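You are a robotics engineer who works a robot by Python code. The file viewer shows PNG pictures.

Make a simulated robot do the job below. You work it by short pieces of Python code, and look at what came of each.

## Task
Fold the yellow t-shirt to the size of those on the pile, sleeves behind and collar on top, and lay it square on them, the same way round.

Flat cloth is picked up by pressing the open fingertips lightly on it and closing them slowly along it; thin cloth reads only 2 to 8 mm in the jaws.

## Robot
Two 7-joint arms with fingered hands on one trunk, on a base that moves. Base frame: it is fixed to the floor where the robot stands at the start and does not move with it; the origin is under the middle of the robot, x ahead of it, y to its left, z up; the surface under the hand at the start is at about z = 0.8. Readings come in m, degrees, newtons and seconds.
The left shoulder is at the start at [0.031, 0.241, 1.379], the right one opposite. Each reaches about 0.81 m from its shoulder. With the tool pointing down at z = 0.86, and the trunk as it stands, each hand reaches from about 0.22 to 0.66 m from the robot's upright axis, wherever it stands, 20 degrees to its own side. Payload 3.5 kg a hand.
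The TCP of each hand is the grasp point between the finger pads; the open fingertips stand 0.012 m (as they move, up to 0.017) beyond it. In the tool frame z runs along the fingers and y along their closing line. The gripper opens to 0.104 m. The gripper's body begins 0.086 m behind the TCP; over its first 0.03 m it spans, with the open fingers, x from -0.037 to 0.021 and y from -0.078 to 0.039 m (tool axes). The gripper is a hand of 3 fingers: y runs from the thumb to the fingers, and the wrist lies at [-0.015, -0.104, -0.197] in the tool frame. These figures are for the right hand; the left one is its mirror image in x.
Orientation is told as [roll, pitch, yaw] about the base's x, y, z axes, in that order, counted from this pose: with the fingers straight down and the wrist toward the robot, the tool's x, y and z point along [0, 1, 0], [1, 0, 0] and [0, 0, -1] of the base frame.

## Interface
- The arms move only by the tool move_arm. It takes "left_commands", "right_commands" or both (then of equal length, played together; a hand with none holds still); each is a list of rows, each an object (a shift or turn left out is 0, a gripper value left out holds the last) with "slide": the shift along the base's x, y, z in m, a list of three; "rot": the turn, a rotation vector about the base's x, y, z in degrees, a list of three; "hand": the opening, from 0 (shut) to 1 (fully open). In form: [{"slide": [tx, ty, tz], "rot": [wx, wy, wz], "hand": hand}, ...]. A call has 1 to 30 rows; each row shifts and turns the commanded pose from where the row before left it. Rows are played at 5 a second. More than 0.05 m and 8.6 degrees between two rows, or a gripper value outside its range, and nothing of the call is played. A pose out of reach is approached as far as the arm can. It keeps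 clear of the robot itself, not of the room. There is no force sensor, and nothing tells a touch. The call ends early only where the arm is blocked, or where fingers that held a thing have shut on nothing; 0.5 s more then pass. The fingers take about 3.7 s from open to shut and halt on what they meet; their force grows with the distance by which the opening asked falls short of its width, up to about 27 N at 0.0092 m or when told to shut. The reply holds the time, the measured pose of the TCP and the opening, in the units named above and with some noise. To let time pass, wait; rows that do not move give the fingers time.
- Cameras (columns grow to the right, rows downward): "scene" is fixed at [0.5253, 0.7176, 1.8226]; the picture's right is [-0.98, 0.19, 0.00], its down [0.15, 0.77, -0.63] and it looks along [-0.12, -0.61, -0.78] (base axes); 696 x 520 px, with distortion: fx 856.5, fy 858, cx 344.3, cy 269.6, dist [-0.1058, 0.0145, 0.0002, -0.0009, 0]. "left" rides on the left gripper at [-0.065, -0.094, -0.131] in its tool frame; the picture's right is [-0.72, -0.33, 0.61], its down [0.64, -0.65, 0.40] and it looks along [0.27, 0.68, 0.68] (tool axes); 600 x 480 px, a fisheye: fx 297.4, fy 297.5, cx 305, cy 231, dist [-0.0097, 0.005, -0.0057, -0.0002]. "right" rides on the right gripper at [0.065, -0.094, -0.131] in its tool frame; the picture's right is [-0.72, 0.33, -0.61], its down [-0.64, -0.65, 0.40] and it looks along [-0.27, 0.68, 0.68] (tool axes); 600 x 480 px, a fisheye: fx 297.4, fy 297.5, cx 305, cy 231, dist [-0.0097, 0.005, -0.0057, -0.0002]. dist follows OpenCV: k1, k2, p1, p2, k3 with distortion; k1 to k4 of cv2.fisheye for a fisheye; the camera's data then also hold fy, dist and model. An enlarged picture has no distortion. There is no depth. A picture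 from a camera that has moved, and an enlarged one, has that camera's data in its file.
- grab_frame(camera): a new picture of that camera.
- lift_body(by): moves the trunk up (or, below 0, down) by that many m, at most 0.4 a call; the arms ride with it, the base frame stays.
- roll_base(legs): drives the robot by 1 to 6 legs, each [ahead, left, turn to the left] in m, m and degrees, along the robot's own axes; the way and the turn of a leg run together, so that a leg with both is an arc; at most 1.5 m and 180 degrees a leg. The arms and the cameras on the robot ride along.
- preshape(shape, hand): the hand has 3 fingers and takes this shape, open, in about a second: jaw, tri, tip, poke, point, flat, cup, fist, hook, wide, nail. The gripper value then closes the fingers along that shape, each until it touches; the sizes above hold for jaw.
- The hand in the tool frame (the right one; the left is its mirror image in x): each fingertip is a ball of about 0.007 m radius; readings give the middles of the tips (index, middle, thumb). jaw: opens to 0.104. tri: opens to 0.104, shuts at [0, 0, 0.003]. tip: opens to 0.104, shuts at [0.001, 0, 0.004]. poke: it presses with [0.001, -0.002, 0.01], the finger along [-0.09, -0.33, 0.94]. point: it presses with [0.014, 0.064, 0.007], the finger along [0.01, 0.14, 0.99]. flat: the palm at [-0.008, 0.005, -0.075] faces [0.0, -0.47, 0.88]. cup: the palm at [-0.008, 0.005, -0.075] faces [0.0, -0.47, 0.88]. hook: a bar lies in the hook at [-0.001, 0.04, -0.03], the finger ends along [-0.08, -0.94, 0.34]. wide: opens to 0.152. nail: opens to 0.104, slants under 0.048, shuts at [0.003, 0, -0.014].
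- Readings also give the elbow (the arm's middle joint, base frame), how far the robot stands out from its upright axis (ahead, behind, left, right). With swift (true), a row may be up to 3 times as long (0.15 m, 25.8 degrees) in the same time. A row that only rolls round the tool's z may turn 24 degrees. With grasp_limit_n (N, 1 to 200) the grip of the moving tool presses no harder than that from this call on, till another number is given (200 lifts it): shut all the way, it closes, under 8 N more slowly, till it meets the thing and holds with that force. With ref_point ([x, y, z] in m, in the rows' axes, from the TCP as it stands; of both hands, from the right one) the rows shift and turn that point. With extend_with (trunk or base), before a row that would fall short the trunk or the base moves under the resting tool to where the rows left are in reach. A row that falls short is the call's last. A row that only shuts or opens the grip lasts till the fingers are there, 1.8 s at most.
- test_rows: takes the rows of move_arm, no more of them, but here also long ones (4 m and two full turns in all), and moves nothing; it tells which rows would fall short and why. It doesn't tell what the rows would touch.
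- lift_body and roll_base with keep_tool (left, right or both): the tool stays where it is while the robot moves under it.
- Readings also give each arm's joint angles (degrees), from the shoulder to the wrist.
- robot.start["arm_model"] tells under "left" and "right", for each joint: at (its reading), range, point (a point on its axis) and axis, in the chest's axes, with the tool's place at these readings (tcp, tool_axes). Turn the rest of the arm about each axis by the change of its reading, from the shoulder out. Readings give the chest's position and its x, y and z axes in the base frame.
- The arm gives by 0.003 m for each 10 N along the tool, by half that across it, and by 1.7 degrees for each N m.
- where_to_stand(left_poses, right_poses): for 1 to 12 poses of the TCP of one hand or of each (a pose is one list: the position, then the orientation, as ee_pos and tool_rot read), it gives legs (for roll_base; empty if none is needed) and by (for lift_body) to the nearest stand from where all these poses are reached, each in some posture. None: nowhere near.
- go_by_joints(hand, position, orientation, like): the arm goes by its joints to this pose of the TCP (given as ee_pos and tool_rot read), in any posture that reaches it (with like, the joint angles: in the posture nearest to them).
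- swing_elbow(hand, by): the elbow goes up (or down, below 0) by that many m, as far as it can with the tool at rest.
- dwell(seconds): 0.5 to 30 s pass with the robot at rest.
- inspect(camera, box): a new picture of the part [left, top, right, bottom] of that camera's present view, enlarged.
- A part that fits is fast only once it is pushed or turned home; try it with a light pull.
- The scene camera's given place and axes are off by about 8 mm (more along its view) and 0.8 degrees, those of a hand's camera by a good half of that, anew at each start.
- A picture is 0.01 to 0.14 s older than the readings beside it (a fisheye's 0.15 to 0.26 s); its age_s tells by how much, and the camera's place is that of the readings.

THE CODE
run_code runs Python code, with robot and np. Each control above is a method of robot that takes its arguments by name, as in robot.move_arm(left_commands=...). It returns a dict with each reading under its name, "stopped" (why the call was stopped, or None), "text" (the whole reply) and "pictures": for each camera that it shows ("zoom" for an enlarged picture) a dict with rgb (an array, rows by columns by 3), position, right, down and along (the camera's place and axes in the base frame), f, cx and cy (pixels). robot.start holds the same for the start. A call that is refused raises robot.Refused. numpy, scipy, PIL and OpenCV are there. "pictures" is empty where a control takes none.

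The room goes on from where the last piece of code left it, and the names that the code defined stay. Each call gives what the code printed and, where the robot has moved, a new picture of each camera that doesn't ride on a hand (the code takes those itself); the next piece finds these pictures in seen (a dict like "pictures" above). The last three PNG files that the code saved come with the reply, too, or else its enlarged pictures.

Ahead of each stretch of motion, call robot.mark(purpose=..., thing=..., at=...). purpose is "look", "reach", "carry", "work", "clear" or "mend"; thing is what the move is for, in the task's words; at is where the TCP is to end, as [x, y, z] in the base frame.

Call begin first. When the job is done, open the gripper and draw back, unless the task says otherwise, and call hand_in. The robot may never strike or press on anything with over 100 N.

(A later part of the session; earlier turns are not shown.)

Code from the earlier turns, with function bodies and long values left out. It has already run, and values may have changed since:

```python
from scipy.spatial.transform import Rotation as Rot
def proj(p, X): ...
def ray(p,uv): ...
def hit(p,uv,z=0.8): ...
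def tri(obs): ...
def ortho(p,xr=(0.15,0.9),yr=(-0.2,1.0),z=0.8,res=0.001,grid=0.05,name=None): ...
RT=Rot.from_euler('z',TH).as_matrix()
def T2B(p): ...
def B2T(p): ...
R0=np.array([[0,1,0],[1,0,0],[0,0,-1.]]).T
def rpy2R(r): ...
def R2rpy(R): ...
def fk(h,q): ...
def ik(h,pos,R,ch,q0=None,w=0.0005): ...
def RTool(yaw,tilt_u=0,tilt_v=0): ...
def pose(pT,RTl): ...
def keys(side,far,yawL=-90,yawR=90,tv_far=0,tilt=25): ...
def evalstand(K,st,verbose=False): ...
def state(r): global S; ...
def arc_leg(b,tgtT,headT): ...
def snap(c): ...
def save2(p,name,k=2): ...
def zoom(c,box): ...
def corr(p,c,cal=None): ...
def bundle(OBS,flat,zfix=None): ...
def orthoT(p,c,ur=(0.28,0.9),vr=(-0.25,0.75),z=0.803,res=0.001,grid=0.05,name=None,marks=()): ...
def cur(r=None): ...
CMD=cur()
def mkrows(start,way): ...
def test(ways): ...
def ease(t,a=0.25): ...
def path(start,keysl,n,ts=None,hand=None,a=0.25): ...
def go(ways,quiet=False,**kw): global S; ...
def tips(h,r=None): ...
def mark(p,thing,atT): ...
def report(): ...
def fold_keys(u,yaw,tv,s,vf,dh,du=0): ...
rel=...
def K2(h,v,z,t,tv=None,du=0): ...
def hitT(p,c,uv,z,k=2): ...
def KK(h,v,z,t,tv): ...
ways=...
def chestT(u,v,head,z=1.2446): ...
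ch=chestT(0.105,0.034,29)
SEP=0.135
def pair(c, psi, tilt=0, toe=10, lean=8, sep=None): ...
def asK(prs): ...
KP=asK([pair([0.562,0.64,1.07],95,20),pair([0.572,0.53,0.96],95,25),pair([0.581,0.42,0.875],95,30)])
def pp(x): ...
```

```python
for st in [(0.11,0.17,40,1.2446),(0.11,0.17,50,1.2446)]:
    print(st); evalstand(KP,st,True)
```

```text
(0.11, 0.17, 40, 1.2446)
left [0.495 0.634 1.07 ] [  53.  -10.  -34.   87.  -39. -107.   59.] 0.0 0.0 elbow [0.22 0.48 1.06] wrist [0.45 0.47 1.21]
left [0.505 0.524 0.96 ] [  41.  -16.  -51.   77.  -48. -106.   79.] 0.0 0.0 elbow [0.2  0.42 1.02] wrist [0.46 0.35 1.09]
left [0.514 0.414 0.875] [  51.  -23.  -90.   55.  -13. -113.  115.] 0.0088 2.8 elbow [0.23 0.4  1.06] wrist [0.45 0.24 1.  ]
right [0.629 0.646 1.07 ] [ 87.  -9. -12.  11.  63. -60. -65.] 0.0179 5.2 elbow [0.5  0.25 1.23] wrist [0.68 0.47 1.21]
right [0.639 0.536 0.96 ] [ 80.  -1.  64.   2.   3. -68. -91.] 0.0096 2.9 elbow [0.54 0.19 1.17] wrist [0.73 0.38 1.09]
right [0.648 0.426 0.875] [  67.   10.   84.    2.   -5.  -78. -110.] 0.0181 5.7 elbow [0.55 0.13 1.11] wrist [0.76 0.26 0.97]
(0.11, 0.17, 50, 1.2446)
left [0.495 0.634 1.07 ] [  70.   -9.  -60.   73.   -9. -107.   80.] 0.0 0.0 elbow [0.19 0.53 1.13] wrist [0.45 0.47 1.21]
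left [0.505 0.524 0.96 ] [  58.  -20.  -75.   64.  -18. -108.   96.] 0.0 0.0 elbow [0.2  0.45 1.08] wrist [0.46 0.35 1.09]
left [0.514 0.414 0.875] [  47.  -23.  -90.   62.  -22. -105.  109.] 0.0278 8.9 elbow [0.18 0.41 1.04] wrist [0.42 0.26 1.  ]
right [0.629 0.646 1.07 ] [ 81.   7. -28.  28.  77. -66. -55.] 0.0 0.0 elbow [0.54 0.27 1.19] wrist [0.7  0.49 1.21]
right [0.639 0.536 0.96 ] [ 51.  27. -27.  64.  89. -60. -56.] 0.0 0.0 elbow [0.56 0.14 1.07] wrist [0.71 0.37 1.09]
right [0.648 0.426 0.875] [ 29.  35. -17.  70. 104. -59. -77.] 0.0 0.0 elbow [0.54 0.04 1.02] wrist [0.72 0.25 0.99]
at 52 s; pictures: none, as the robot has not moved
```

```python
def pair(c,psi,tilt=0,toeL=25,toeR=5,lean=3,sep=None):
    sep=sep or SEP
    Rz=Rot.from_euler('z',psi,degrees=True).as_matrix(); Ry=Rot.from_euler('y',-tilt,degrees=True).as_matrix()
    out={}
    for h,s,toe in (('left',1,toeL),('right',-1,toeR)):
        Rl=Rot.from_euler('x',-s*lean,degrees=True).as_matrix()@Rot.from_euler('z',-s*toe,degrees=True).as_matrix()@R0
        out[h]=(np.array(c,float)+Rz@np.array([0,s*sep/2,0]),Rz@Ry@Rl)
    return out
for toeL,toeR in ((25,0),(35,-5)):
    KP=asK([pair([0.562,0.64,1.07],95,15,toeL,toeR),pair([0.572,0.53,0.96],95,15,toeL,toeR),pair([0.581,0.42,0.875],95,18,toeL,toeR)])
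    for st in [(u,v,hd,1.2446) for u,v in ((0.11,0.15),(0.115,0.18)) for hd in (42,48,54)]:
        print(toeL,st,np.round(evalstand(KP,st),3))
    evalstand(KP,(0.115,0.18,46,1.2446),True)
    print(robot.where_to_stand(left_poses=[pp(x) for x in KP['left']],right_poses=[pp(x) for x in KP['right']])['text'])
```

```text
25 (0.11, 0.15, 42, 1.2446) [-13.      0.068]
25 (0.11, 0.15, 48, 1.2446) [0.    0.007]
25 (0.11, 0.15, 54, 1.2446) [0.    0.031]
25 (0.115, 0.18, 42, 1.2446) [1.341 0.   ]
25 (0.115, 0.18, 48, 1.2446) [0.    0.017]
25 (0.115, 0.18, 54, 1.2446) [0.   0.04]
left [0.495 0.634 1.07 ] [  75.    2.  -64.   83.    9. -109.   73.] 0.0 0.0 elbow [0.19 0.58 1.15] wrist [0.44 0.49 1.23]
left [0.505 0.524 0.96 ] [  75.   -7.  -89.   79.   20. -107.  100.] 0.0 0.0 elbow [0.22 0.54 1.14] wrist [0.45 0.38 1.12]
left [0.514 0.414 0.875] [  55.  -23.  -90.   61.   -2. -105.  101.] 0.0046 1.5 elbow [0.22 0.43 1.07] wrist [0.45 0.27 1.03]
right [0.629 0.646 1.07 ] [ 78.   3. -30.  41.  61. -64. -34.] 0.0 0.0 elbow [0.53 0.26 1.17] wrist [0.67 0.5  1.23]
right [0.639 0.536 0.96 ] [ 55.  25. -36.  72.  70. -59. -30.] 0.0 0.0 elbow [0.56 0.14 1.08] wrist [0.68 0.39 1.12]
right [0.648 0.426 0.875] [ 34.  39. -31.  82.  83. -48. -44.] 0.0 0.0 elbow [0.55 0.03 1.04] wrist [0.69 0.27 1.03]
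legs: None
by: None
35 (0.11, 0.15, 42, 1.2446) [-13.      0.076]
35 (0.11, 0.15, 48, 1.2446) [2.194 0.   ]
35 (0.11, 0.15, 54, 1.2446) [0.    0.015]
35 (0.115, 0.18, 42, 1.2446) [5.485 0.   ]
35 (0.115, 0.18, 48, 1.2446) [0.    0.001]
35 (0.115, 0.18, 54, 1.2446) [0.    0.024]
left [0.495 0.634 1.07 ] [  82.    8.  -73.   87.   22. -101.   74.] 0.0 0.0 elbow [0.17 0.61 1.18] wrist [0.42 0.5  1.24]
left [0.505 0.524 0.96 ] [  86.   -4. -101.   84.   33.  -97.  103.] 0.0 0.0 elbow [0.22 0.56 1.18] wrist [0.43 0.39 1.13]
left [0.514 0.414 0.875] [  48.  -22.  -81.   65.  -15. -101.   86.] 0.0 0.0 elbow [0.21 0.42 1.05] wrist [0.44 0.27 1.03]
right [0.629 0.646 1.07 ] [ 76.   4. -31.  46.  58. -63. -25.] 0.0 0.0 elbow [0.53 0.25 1.16] wrist [0.66 0.5  1.23]
right [0.639 0.536 0.96 ] [ 56.  28. -42.  75.  69. -54. -20.] 0.0 0.0 elbow [0.57 0.13 1.08] wrist [0.67 0.39 1.12]
right [0.648 0.426 0.875] [ 35.  42. -37.  85.  82. -42. -35.] 0.0 0.0 elbow [0.56 0.02 1.05] wrist [0.68 0.27 1.03]
legs: None
by: None
at 52 s; pictures: scene
```

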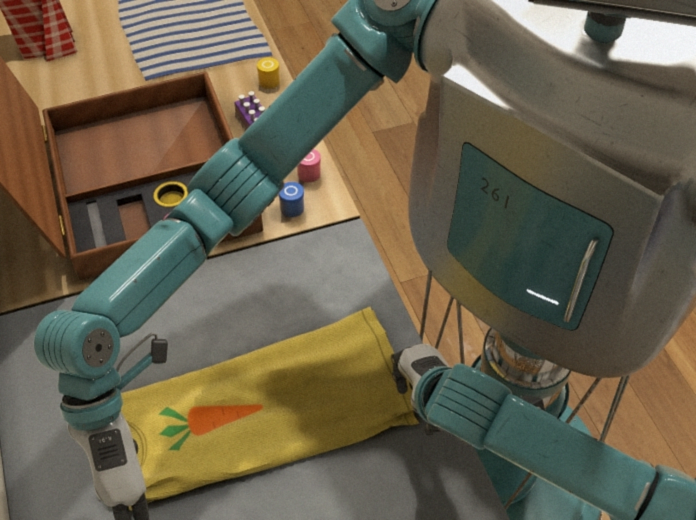

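```python
UC=0.553; VC=0.060; SEP=0.134
G0=pair([UC,VC,0.842],0,0,15,10,4)
ways={'left':path(CMD['left'],[([0.46,0.152,0.885],RTool(-52)),G0['left']],14,hand=0.54),
      'right':path(CMD['right'],[([0.645,0.05,0.89],RTool(50,0,-2)),G0['right']],14,hand=0.54)}
if 'every row is in reach' in test(ways)['text']:
    mark('reach','yellow t-shirt',[UC,VC-SEP/2,0.814])
    go(ways); report()
    orthoT(snap('scene'),'scene',(0.3,0.85),(-0.15,0.35),z=0.808,res=0.0006,name='shirt.png')
    P7={c:snap(c) for c in ('left','right')}; save2(P7['left'],'l.png'); save2(P7['right'],'r.png')
```

```text
every row is in reach
left fingertips at the last pose, as now bent (base frame): [[0.559, 0.195, 0.837], [0.561, 0.212, 0.836], [0.497, 0.209, 0.837]]
right fingertips at the last pose, as now bent (base frame): [[0.576, 0.089, 0.837], [0.582, 0.072, 0.836], [0.519, 0.063, 0.837]]
left T [0.5529 0.1262 0.8407] rot [-4.1, -1.2, -6.8] w 0.0557 q [46.3, -0.3, -68.0, 81.2, 24.4, -61.2, 27.8] elbowT [0.23 0.34 1.02]
right T [ 0.5537 -0.0075  0.8402] rot [4.0, -0.5, 18.4] w 0.0544 q [-8.6, 17.9, -8.9, 130.3, -3.7, -79.8, 37.4] elbowT [ 0.27 -0.25  0.96]
base T [0.105 0.034] 29.0 chest [0.1242, 0.0689, 1.2443] t 55.1 stopped None
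left meas-cmd [-0.1 -0.8 -1.3] rot err [-0.3 -0.1 -0.1] w 0.0557 tips [[-0.0062, 0.0349, 0.0048], [0.0109, 0.0346, 0.0035], [0.0003, -0.0359, 0.0028]] tip z [0.8371 0.8372 0.8371]
right meas-cmd [ 0.7 -0.5 -1.8] rot err [0.  0.2 0.1] w 0.0544 tips [[0.0051, 0.0354, 0.0045], [-0.0111, 0.0351, 0.0043], [-0.0007, -0.0359, 0.003]] tip z [0.8364 0.8354 0.8368]
at 55 s; pictures: scene, shirt.png, l.png, r.png
```

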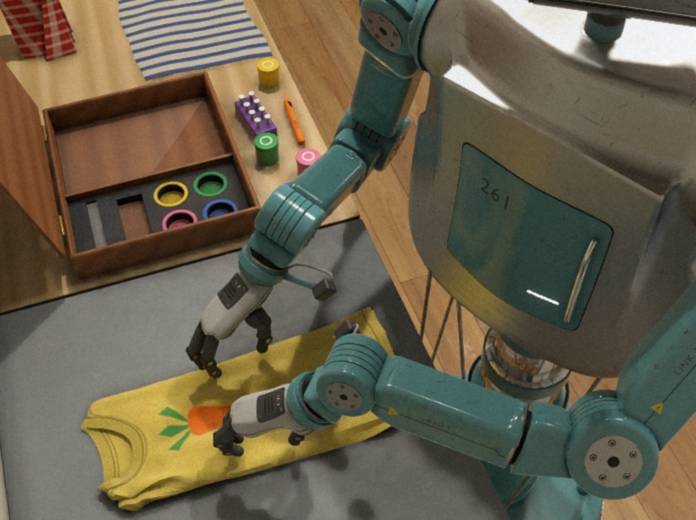

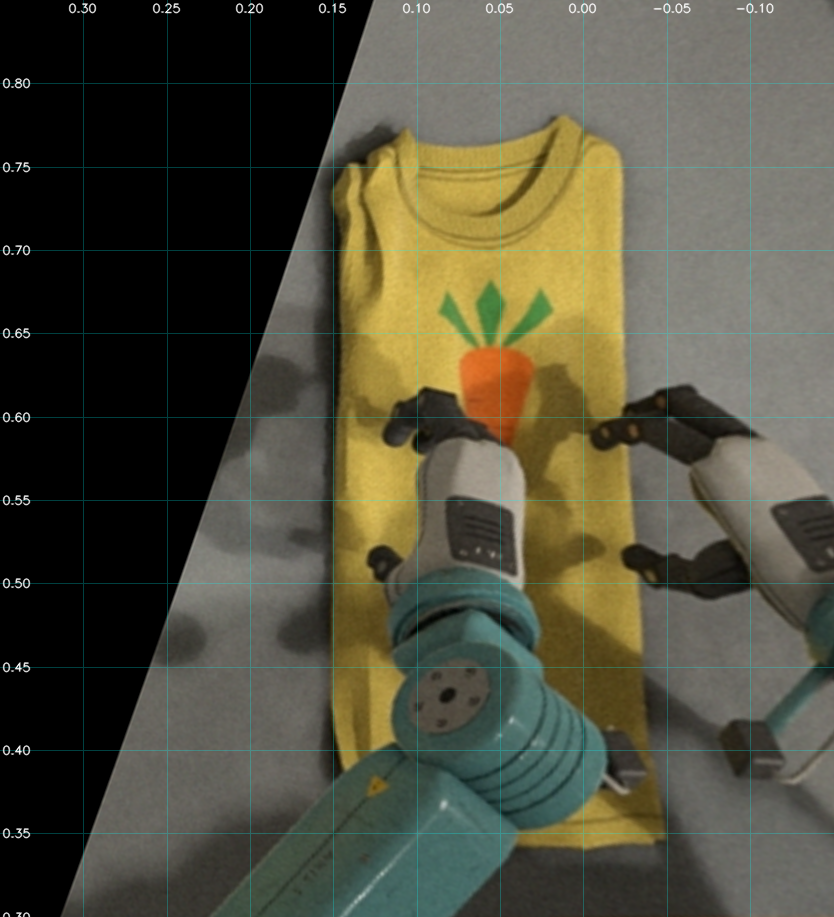

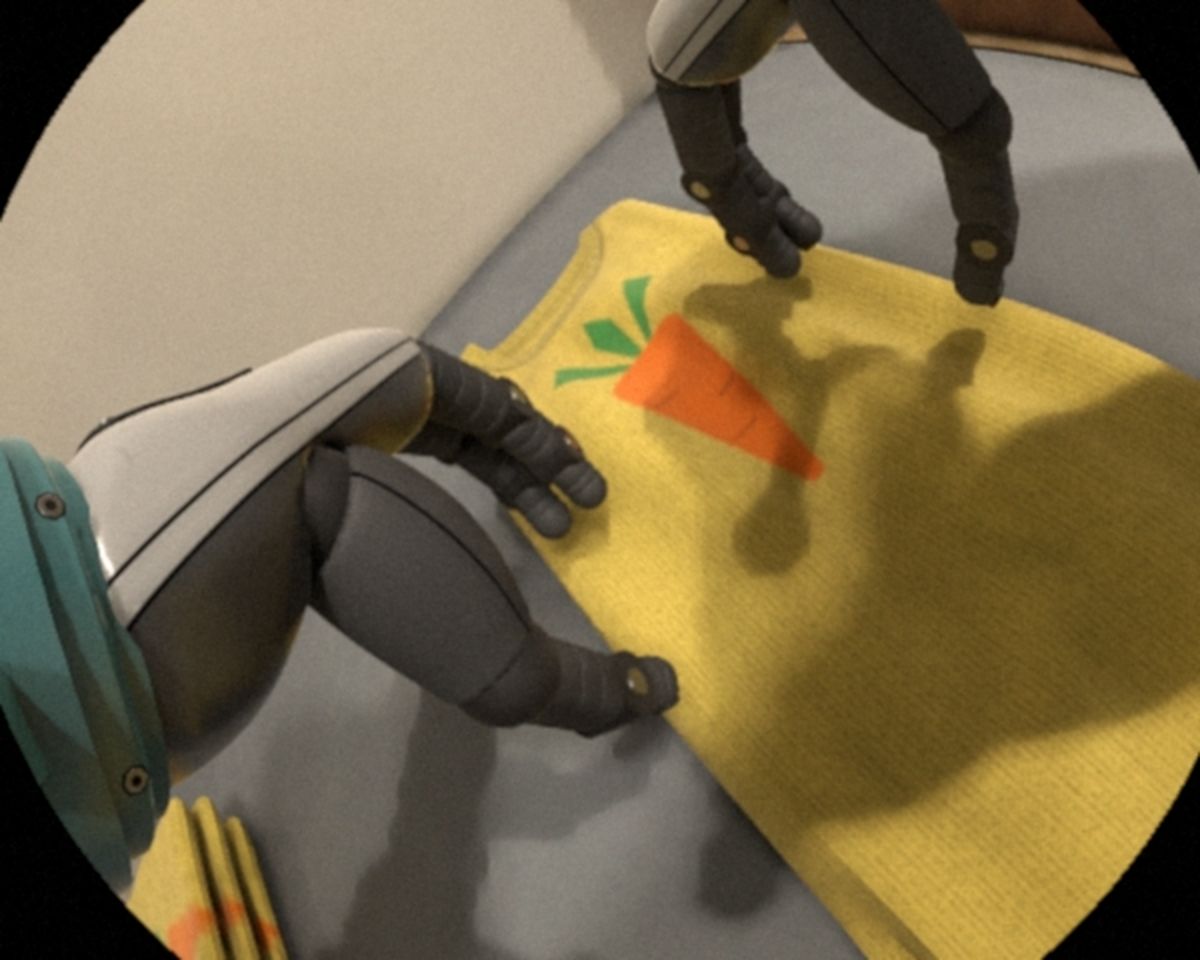

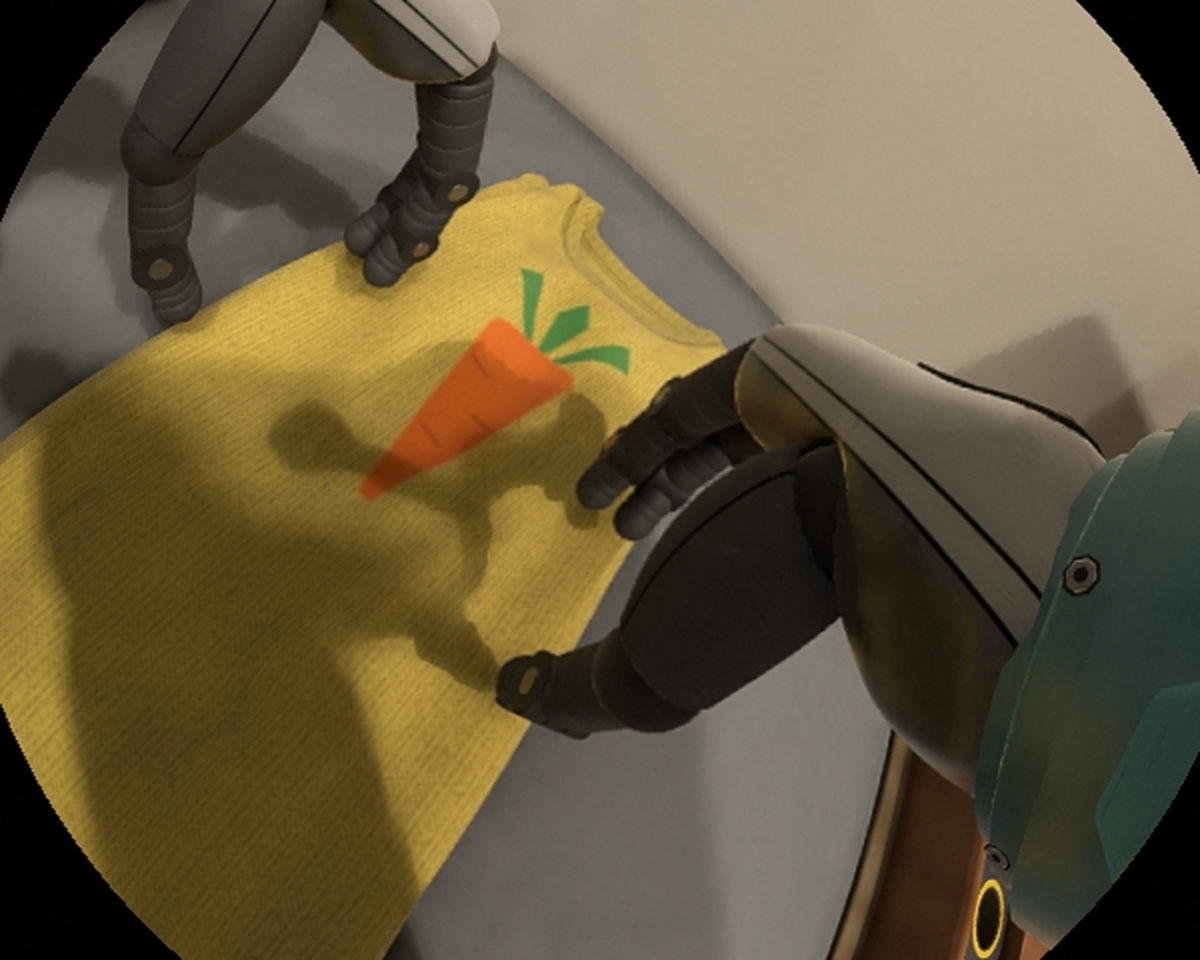

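```python
UC=0.552
G1=pair([UC,VC,0.8135],1.3,0,16,9,3)
go({h:path(CMD[h],[G1[h]],5) for h in G1},quiet=True); report()
```

```text
left meas-cmd [ 0.6 -0.9  1.2] rot err [-0.1 -0.3 -0. ] w 0.056 tips [[-0.0062, 0.0349, 0.0048], [0.0109, 0.0346, 0.0035], [0.0003, -0.0359, 0.0028]] tip z [0.8109 0.8113 0.8112]
right meas-cmd [0.4 0.2 1.6] rot err [-0.1 -0.3 -0.1] w 0.0557 tips [[0.0051, 0.0354, 0.0045], [-0.0111, 0.0351, 0.0043], [0.0002, -0.0364, 0.0031]] tip z [0.8113 0.8107 0.8116]
at 57 s; pictures: scene
```

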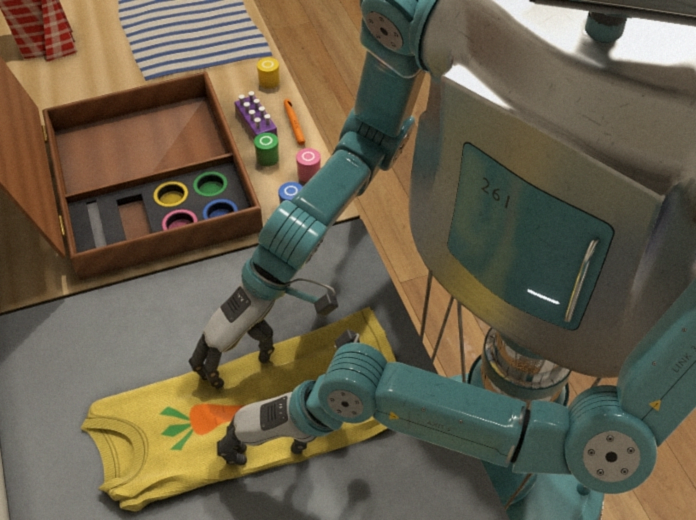

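```python
mark('work','yellow t-shirt',G1['right'][0])
hs=list(np.linspace(0.54,0,16)[1:])+[0,0]
G2=pair([UC,VC,0.814],1.3,0,16,9,3)
go({h:path(CMD[h],[G2[h]],17,hand=hs) for h in G2},quiet=True); report()
save2(zoom('left',[230,80,520,390]),'a.png'); save2(zoom('right',[80,80,380,390]),'b.png'); save2(zoom('scene',[90,290,450,520]),'c.png')
```

```text
left meas-cmd [ 0.4 -1.3  0.6] rot err [-0.2 -0.1 -0. ] w 0.0045 tips [[-0.0117, 0.0058, 0.0033], [0.0126, 0.0093, 0.0032], [-0.001, -0.0081, 0.0021]] tip z [0.812  0.8109 0.8124]
right meas-cmd [ 0.9 -0.   0.6] rot err [-0.  -0.2 -0.2] w 0.0086 tips [[0.0099, 0.011, 0.0036], [-0.0115, 0.0113, 0.0026], [0.0039, -0.007, 0.001]] tip z [0.8116 0.8116 0.8137]
at 63 s; pictures: scene, a.png, b.png, c.png
```

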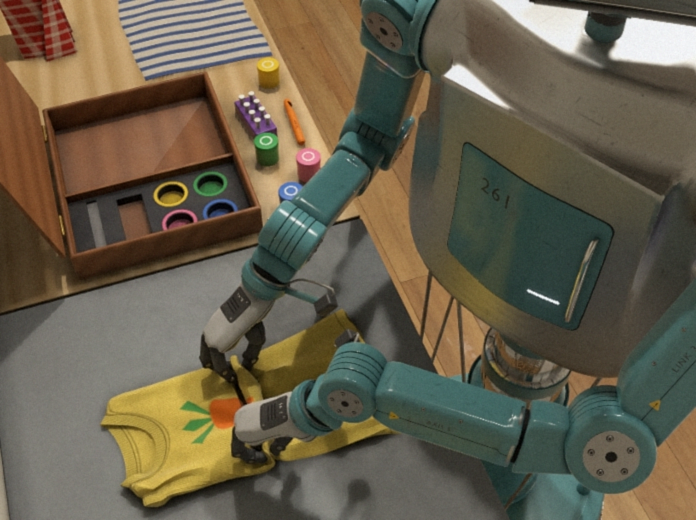

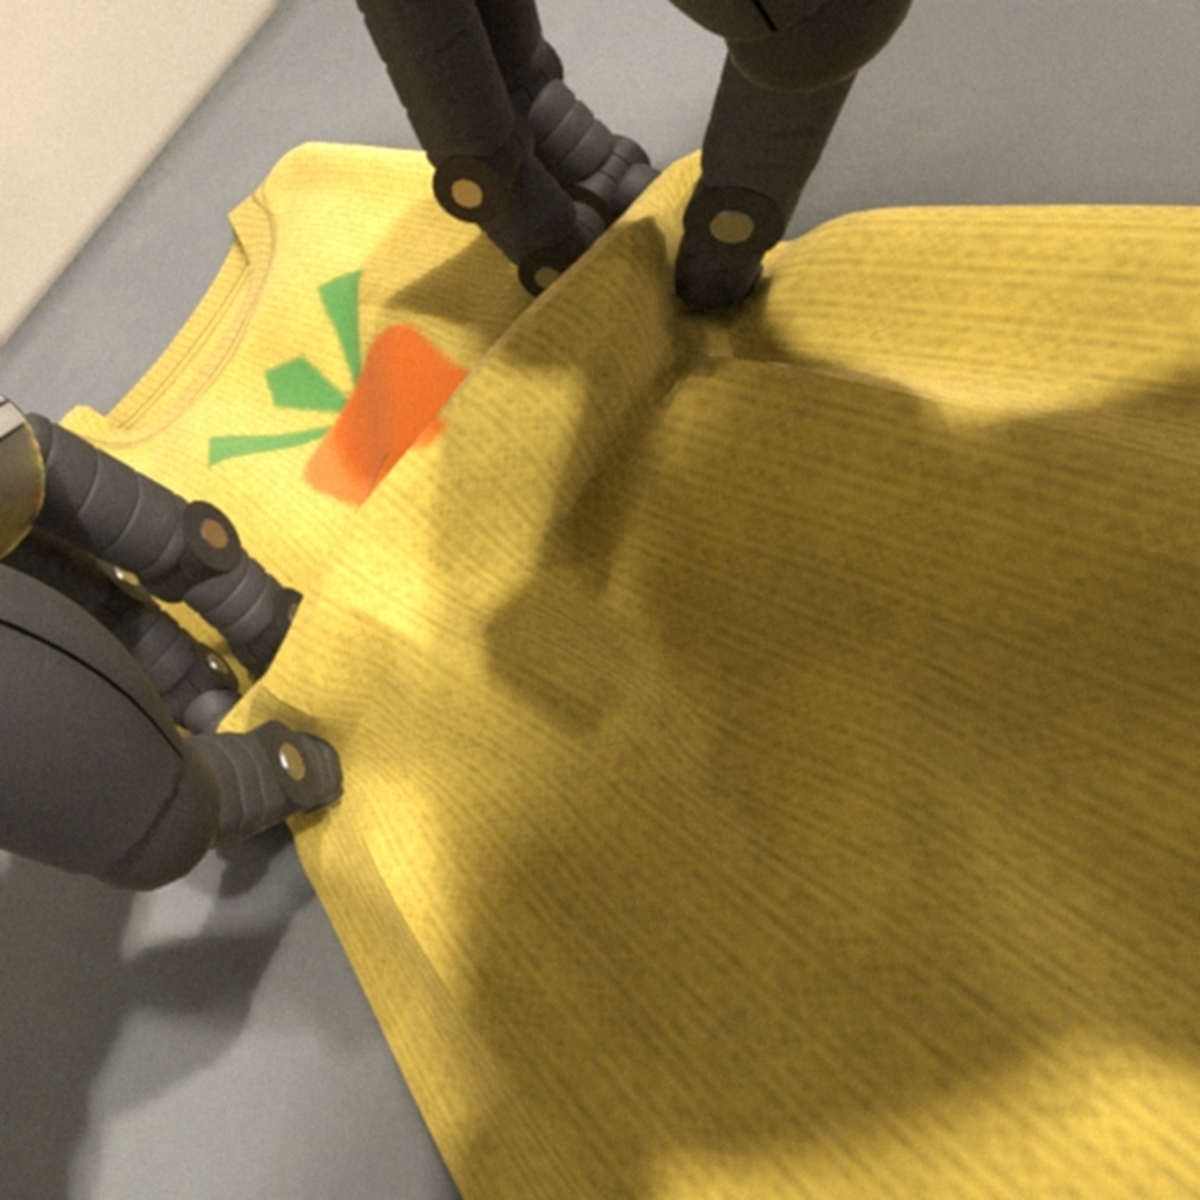

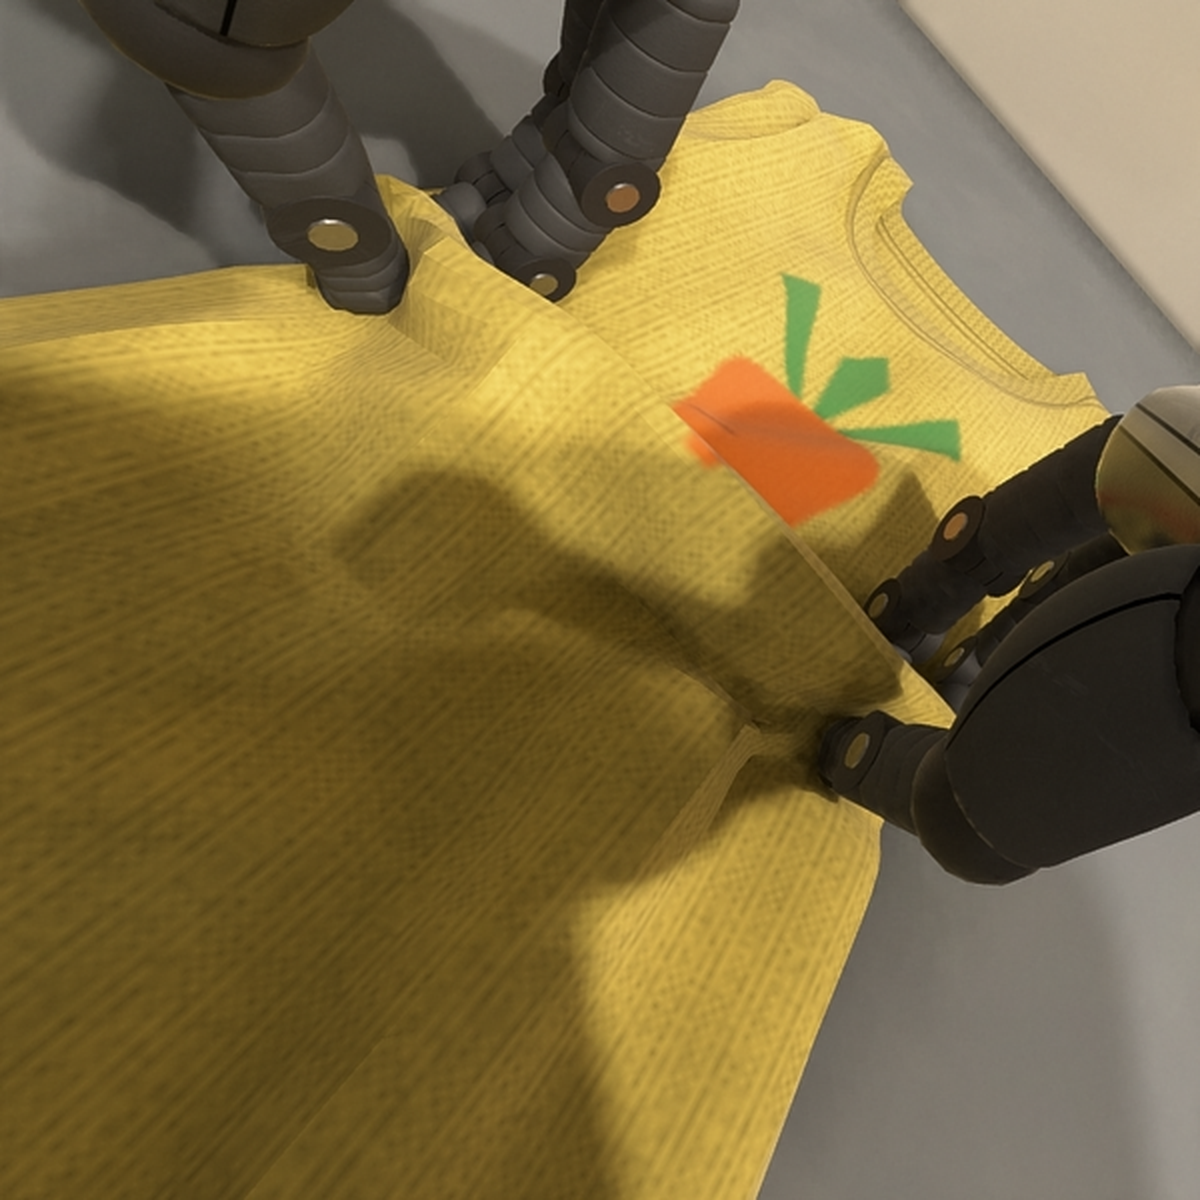

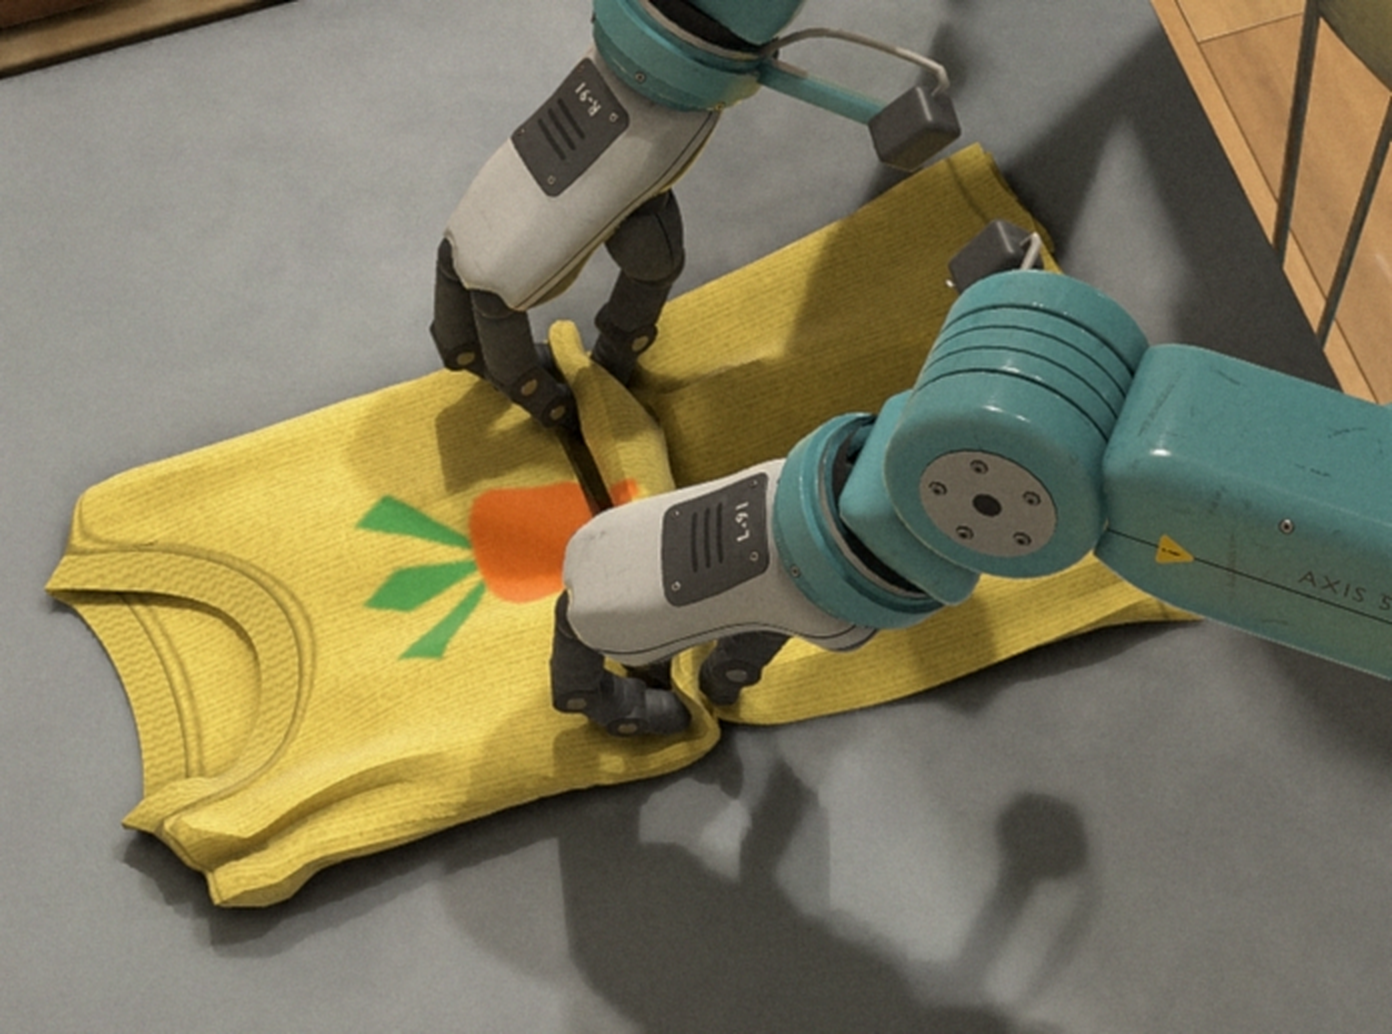

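```python
def rel_to(prs,st,now=(0.105,0.034,29.0)):
    Rz=Rot.from_euler('z',now[2]-st[2],degrees=True).as_matrix()
    return [{h:(Rz@(p[h][0]-[st[0],st[1],0])+[now[0],now[1],0],Rz@p[h][1]) for h in p} for p in prs]
lift=[pair([UC,VC,0.90],1.3,3,16,9,3),pair([UC+0.005,VC+0.015,1.0],5,12,16,9,3),pair([0.57,0.13,1.06],20,20,18,8,3),pair([0.59,0.24,1.085],50,18,25,4,3)]
print(test({h:[p[h] for p in lift] for h in ('left','right')})['text'][:0])
for st in [(0.115,0.175,40),(0.115,0.175,43),(0.115,0.175,46),(0.115,0.16,44)]:
  for toeL,toeR,tl in ((30,0,12),(42,-3,12)):
    fin=[pair([0.562,0.645,1.085],95,15,toeL,toeR),pair([0.572,0.53,0.96],95,tl,toeL,toeR),pair([0.581,0.43,0.875],95,tl,toeL,toeR),pair([0.583,0.40,0.90],95,5,toeL,toeR)]
    prs=lift+rel_to(fin,st)
    r=robot.test_rows(**{h+'_commands':mkrows(CMD[h],[p[h] for p in prs]) for h in ('left','right')})
    print(st,toeL,[l[:150] for l in r['text'].split('\n') if 'fingertips' not in l])
```

```text
right hand would fall short: row 2, 3 (row 2: joint 4 at its end (1 is at the shoulder); short by 0.061 m and 6.0 degrees; another posture of the arm reaches the last pose; with extend_with the robot looks for a place from which the rows are in reach)
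left fingertips at the last pose, as now bent (base frame): [[0.502, 0.356, 1.082], [0.493, 0.371, 1.083], [0.486, 0.356, 1.079]]
right fingertips at the last pose, as now bent (base frame): [[0.603, 0.302, 1.084], [0.622, 0.291, 1.083], [0.6, 0.283, 1.08]]

(0.115, 0.175, 40) 30 ['right hand would fall short: row 2, 3, 5 (row 2: joint 4 at its end (1 is at the shoulder); short by 0.061 m and 6.0 degrees; another posture of the a']
(0.115, 0.175, 40) 42 ['right hand would fall short: row 2, 3, 5 (row 2: joint 4 at its end (1 is at the shoulder); short by 0.061 m and 6.0 degrees; another posture of the a']
(0.115, 0.175, 43) 30 ['right hand would fall short: row 2, 3, 5 (row 2: joint 4 at its end (1 is at the shoulder); short by 0.061 m and 6.0 degrees; another posture of the a']
(0.115, 0.175, 43) 42 ['right hand would fall short: row 2, 3 (row 2: joint 4 at its end (1 is at the shoulder); short by 0.061 m and 6.0 degrees; another posture of the arm ']
(0.115, 0.175, 46) 30 ['right hand would fall short: row 2, 3 (row 2: joint 4 at its end (1 is at the shoulder); short by 0.061 m and 6.0 degrees; another posture of the arm ']
(0.115, 0.175, 46) 42 ['right hand would fall short: row 2, 3 (row 2: joint 4 at its end (1 is at the shoulder); short by 0.061 m and 6.0 degrees; another posture of the arm ']
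(0.115, 0.16, 44) 30 ['right hand would fall short: row 2, 3, 5 (row 2: joint 4 at its end (1 is at the shoulder); short by 0.061 m and 6.0 degrees; another posture of the a']
(0.115, 0.16, 44) 42 ['right hand would fall short: row 2, 3, 5 (row 2: joint 4 at its end (1 is at the shoulder); short by 0.061 m and 6.0 degrees; another posture of the a']
at 63 s; pictures: scene
```

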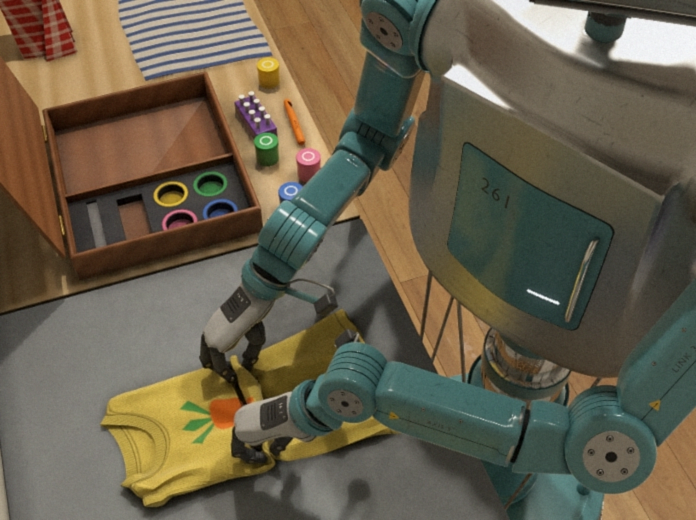

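```python
lift=[pair([0.575,VC,0.90],1.3,0,16,9,3),pair([0.62,VC+0.005,0.99],2,3,16,9,3),pair([0.635,0.10,1.05],12,8,18,8,3),pair([0.61,0.23,1.085],48,12,27,4,3)]
test({h:[p[h] for p in lift] for h in ('left','right')})
for st in [(0.115,0.175,43),(0.115,0.175,46),(0.115,0.175,49),(0.115,0.16,47)]:
  for toeL,toeR,tl in ((22,0,12),(32,0,12),(42,-3,12)):
    fin=[pair([0.562,0.645,1.085],95,15,toeL,toeR),pair([0.572,0.53,0.96],95,tl,toeL,toeR),pair([0.581,0.43,0.875],95,tl,toeL,toeR),pair([0.583,0.40,0.90],95,5,toeL,toeR)]
    prs=lift+rel_to(fin,st)
    r=robot.test_rows(**{h+'_commands':mkrows(CMD[h],[p[h] for p in prs]) for h in ('left','right')})
    print(st,toeL,[l[:150] for l in r['text'].split('\n') if 'fingertips' not in l])
```

```text
every row is in reach
left fingertips at the last pose, as now bent (base frame): [[0.525, 0.35, 1.081], [0.517, 0.366, 1.082], [0.508, 0.351, 1.08]]
right fingertips at the last pose, as now bent (base frame): [[0.624, 0.293, 1.083], [0.642, 0.282, 1.082], [0.62, 0.275, 1.081]]
(0.115, 0.175, 43) 22 ['every row is in reach']
(0.115, 0.175, 43) 32 ['right hand would fall short: row 5 (row 5: the arm is stretched; short by 0.003 m and 0.0 degrees; another posture of the arm reaches the last pose; w']
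(0.115, 0.175, 43) 42 ['every row is in reach']
(0.115, 0.175, 46) 22 ['every row is in reach']
(0.115, 0.175, 46) 32 ['every row is in reach']
(0.115, 0.175, 46) 42 ['every row is in reach']
(0.115, 0.175, 49) 22 ['left hand would fall short: row 7, 8 (row 7: joint 2 at its end (1 is at the shoulder); short by 0.014 m and 0.0 degrees; no clear posture reaches the']
(0.115, 0.175, 49) 32 ['every row is in reach']
(0.115, 0.175, 49) 42 ['every row is in reach']
(0.115, 0.16, 47) 22 ['every row is in reach']
(0.115, 0.16, 47) 32 ['every row is in reach']
(0.115, 0.16, 47) 42 ['every row is in reach']
at 63 s; pictures: scene
```

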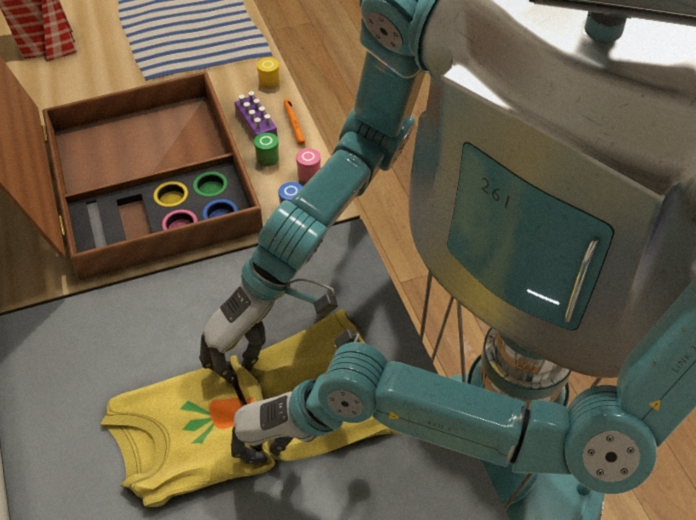

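```python
def ppath(prs,n,ts=None,hand=None,a=0.2):
    return {h:path(CMD[h],[p[h] for p in prs],n,ts=ts,hand=hand,a=a) for h in ('left','right')}
ways=ppath(lift[:3],22,ts=[0,0.33,0.7,1])
if 'every row is in reach' in test(ways)['text']:
    mark('carry','yellow t-shirt',ways['right'][-1][0])
    go(ways)
    P8={c:snap(c) for c in ('left','right')}; save2(P8['left'],'l.png'); save2(P8['right'],'r.png')
    save2(zoom('scene',[40,270,340,520]),'c.png')
```

```text
every row is in reach
left fingertips at the last pose, as now bent (base frame): [[0.598, 0.247, 1.046], [0.599, 0.265, 1.046], [0.584, 0.255, 1.045]]
right fingertips at the last pose, as now bent (base frame): [[0.643, 0.142, 1.047], [0.653, 0.122, 1.046], [0.63, 0.128, 1.046]]
left T [0.6208 0.1655 1.0478] rot [-0.4, -8.3, 2.2] w 0.0035 q [87.4, 2.8, -82.9, 86.2, 46.5, -66.0, 53.5] elbowT [0.3 0.4 1.2]
right T [0.6498 0.0341 1.0478] rot [1.8, -8.0, 28.4] w 0.0058 q [31.9, 21.1, -6.5, 130.7, 13.9, -109.4, 25.0] elbowT [ 0.45 -0.17  1.  ]
base T [0.105 0.034] 29.0 chest [0.1242, 0.069, 1.2446] t 68.0 stopped None
at 69 s; pictures: scene, l.png, r.png, c.png
```

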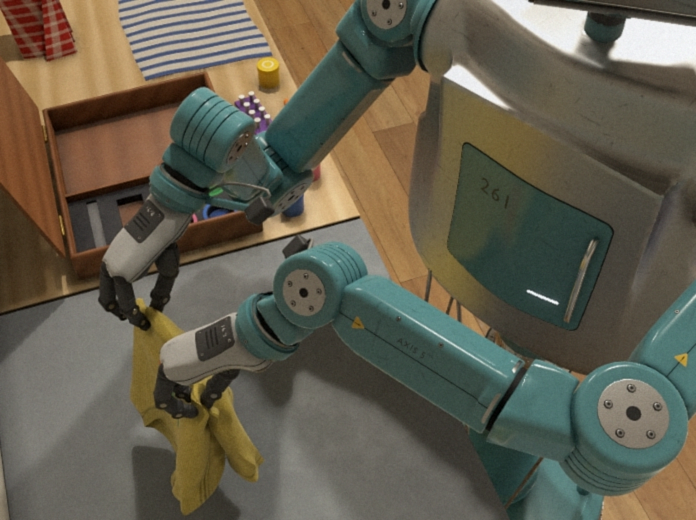

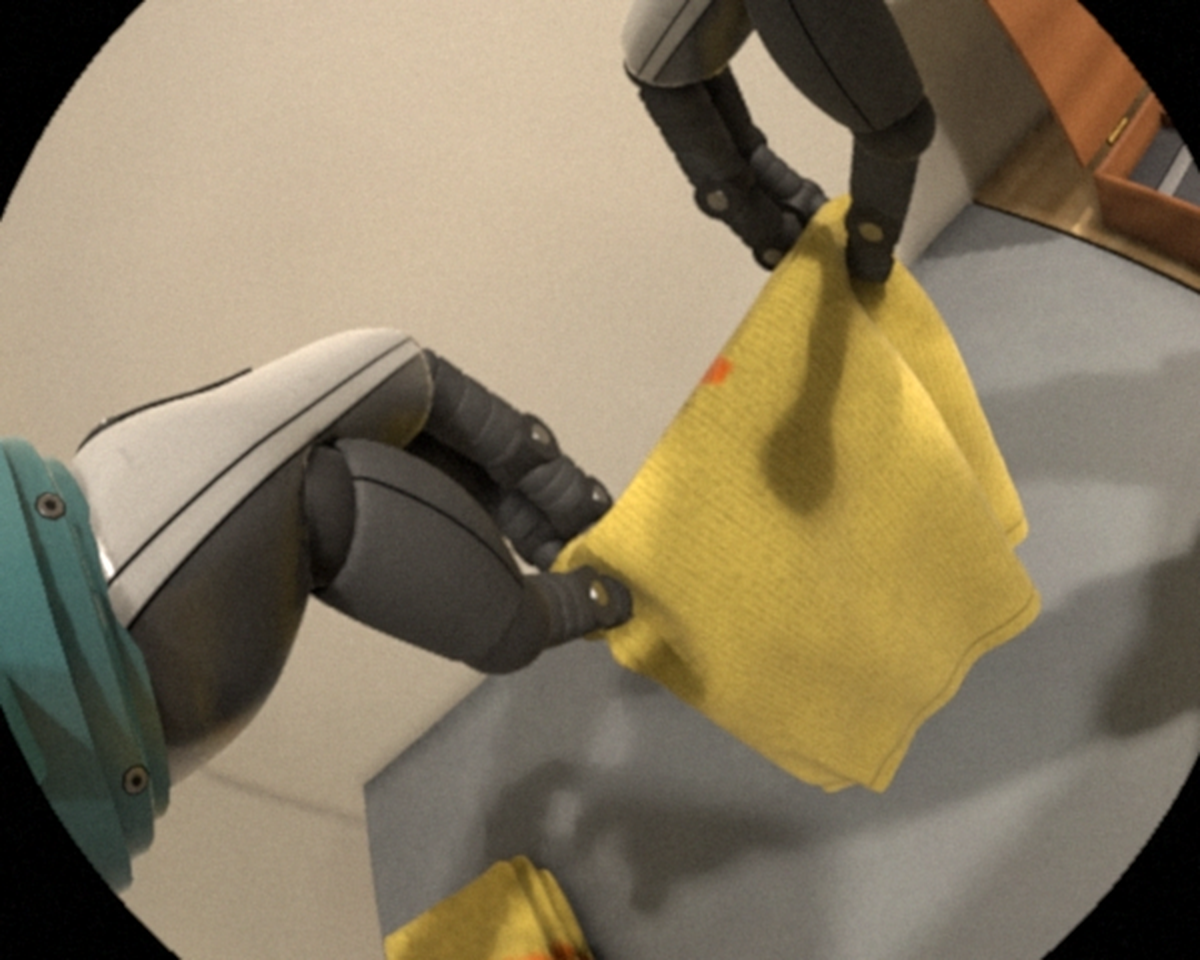

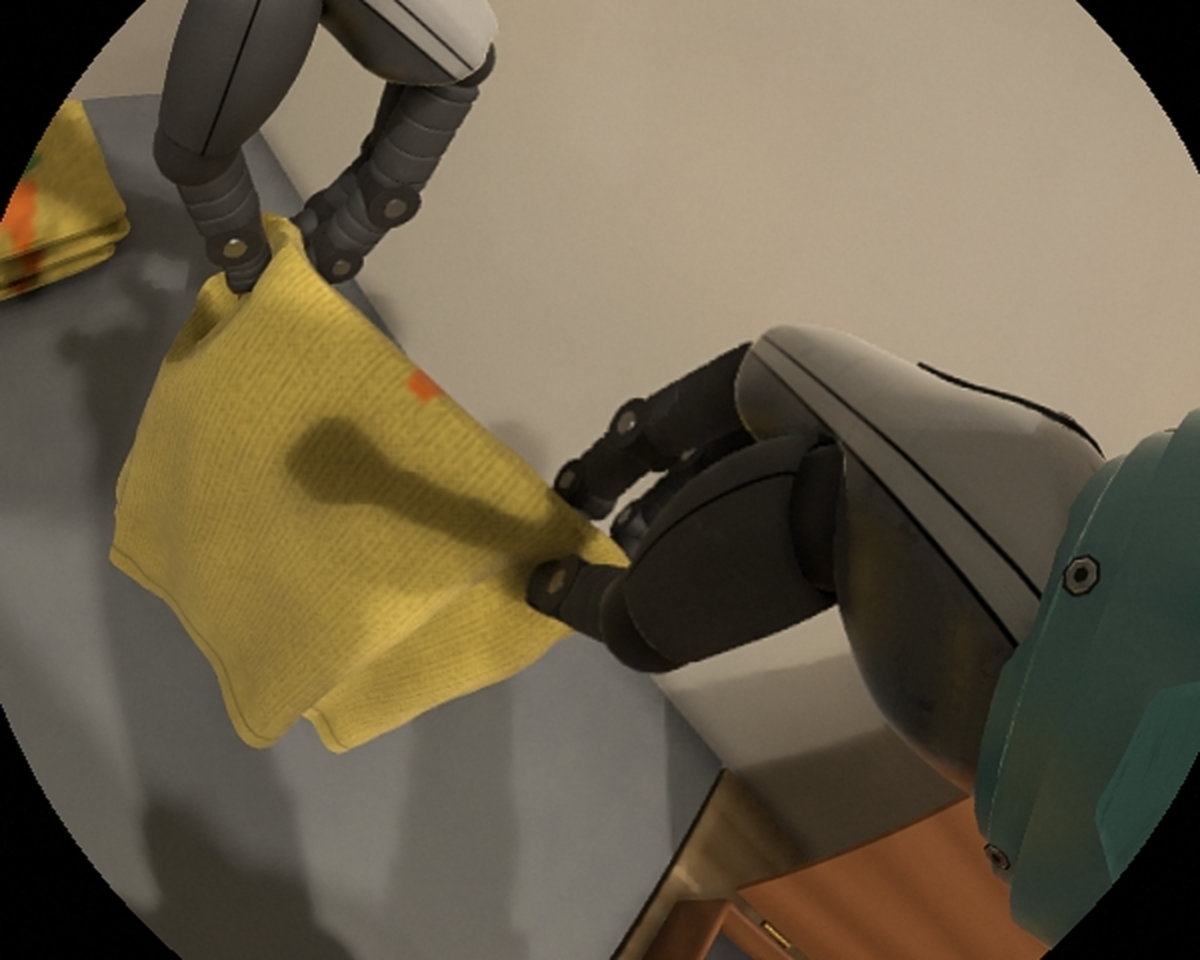

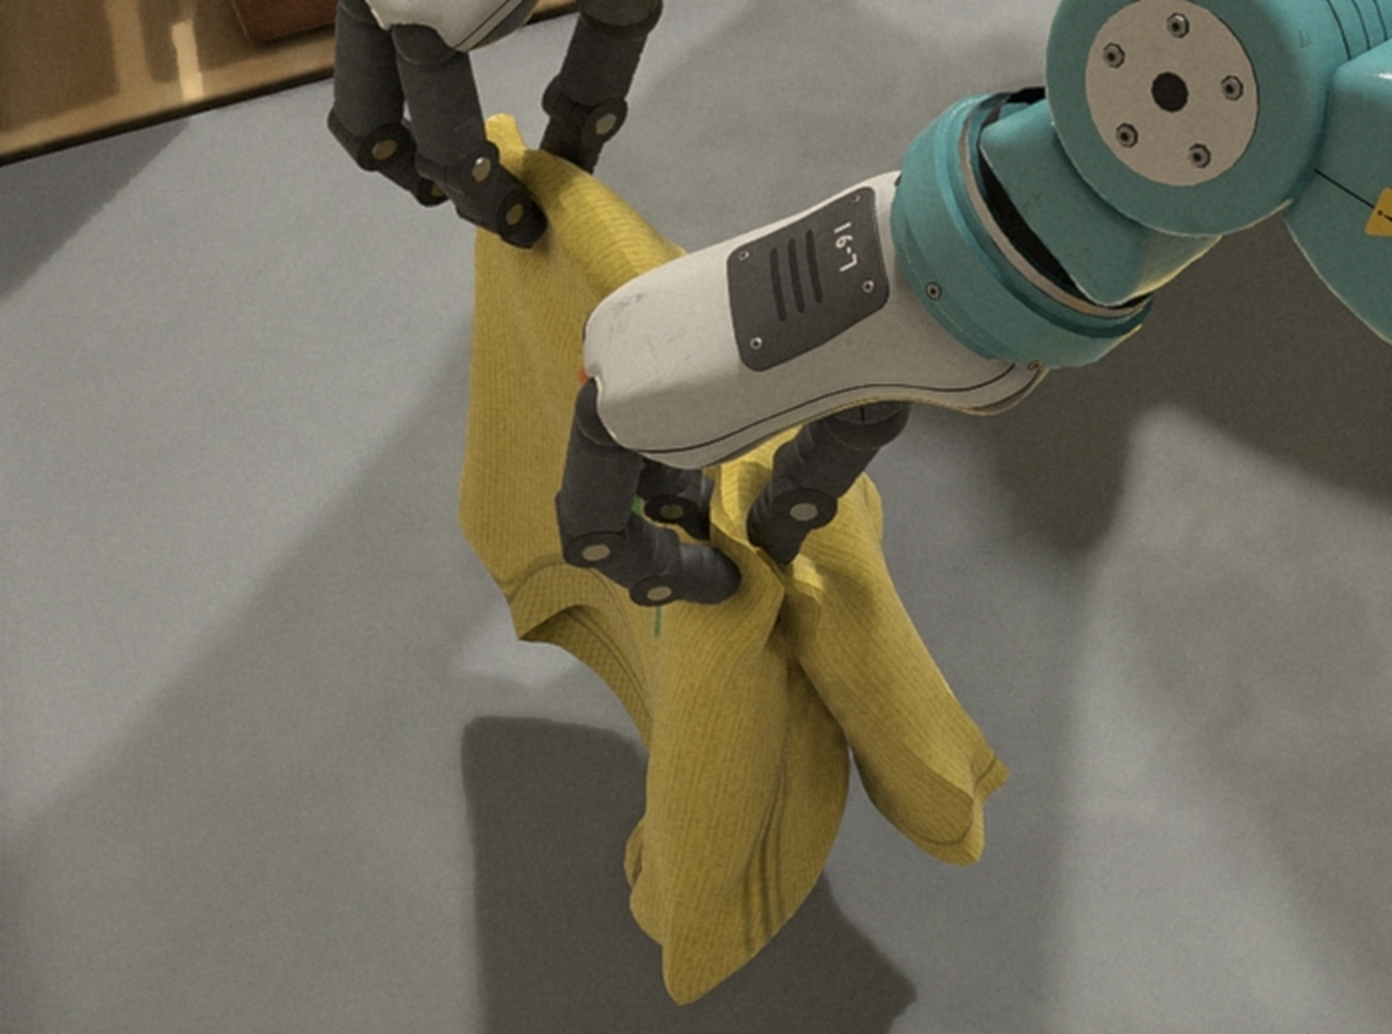

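```python
ZS=zoom('scene',[40,270,340,520])
pl=corr(P8['left'],'left'); pr=corr(P8['right'],'right'); ps=corr(ZS,'scene')
c=(cur()['left'][0]+cur()['right'][0])/2; Rz=Rot.from_euler('z',12,degrees=True).as_matrix()
def loc(X): return (Rz.T@(B2T(X)-c)).round(3)
for nm,ob in {'hem a':[(pl,(880,791)),(pr,(110,556)),(ps,(1006,775))],'hem b':[(pl,(1040,603)),(pr,(258,747))],'hem c':[(pl,(1027,533)),(pr,(338,752))],'hem d':[(pl,(830,792)),(ps,(970,862))],'carrot tip':[(pl,(722,378)),(pr,(424,398))]}.items():
    X,e=tri([(p,np.array(uv)/2) for p,uv in ob]); print(nm,loc(X),np.round(e,3))
for nm,uv,zs in (('collar tip R',(520,637),(0.835,0.845)),('shoulder R',(462,520),(0.85,0.86)),('lowest left',(682,1003),(0.84,0.855,0.87)),('ruffle',(630,870),(0.84,0.855))):
    print(nm,[loc(hit(ps,np.array(uv)/2,z)) for z in zs])
```

```text
hem a [-0.055  0.083 -0.175] [0.001 0.001 0.001]
hem b [-0.06  -0.035 -0.19 ] [0.001 0.001]
hem c [-0.026 -0.07  -0.212] [0.001 0.001]
hem d [-0.034  0.101 -0.179] [0.002 0.002]
carrot tip [0.002 0.002 0.007] [0. 0.]
collar tip R [array([ 0.049, -0.057, -0.213]), array([ 0.05 , -0.051, -0.203])]
shoulder R [array([ 0.05 , -0.097, -0.198]), array([ 0.05 , -0.09 , -0.188])]
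lowest left [array([ 0.056,  0.082, -0.208]), array([ 0.057,  0.089, -0.193]), array([ 0.057,  0.096, -0.178])]
ruffle [array([ 0.052,  0.036, -0.208]), array([ 0.053,  0.044, -0.193])]
at 69 s; pictures: 170_zoom.png
```

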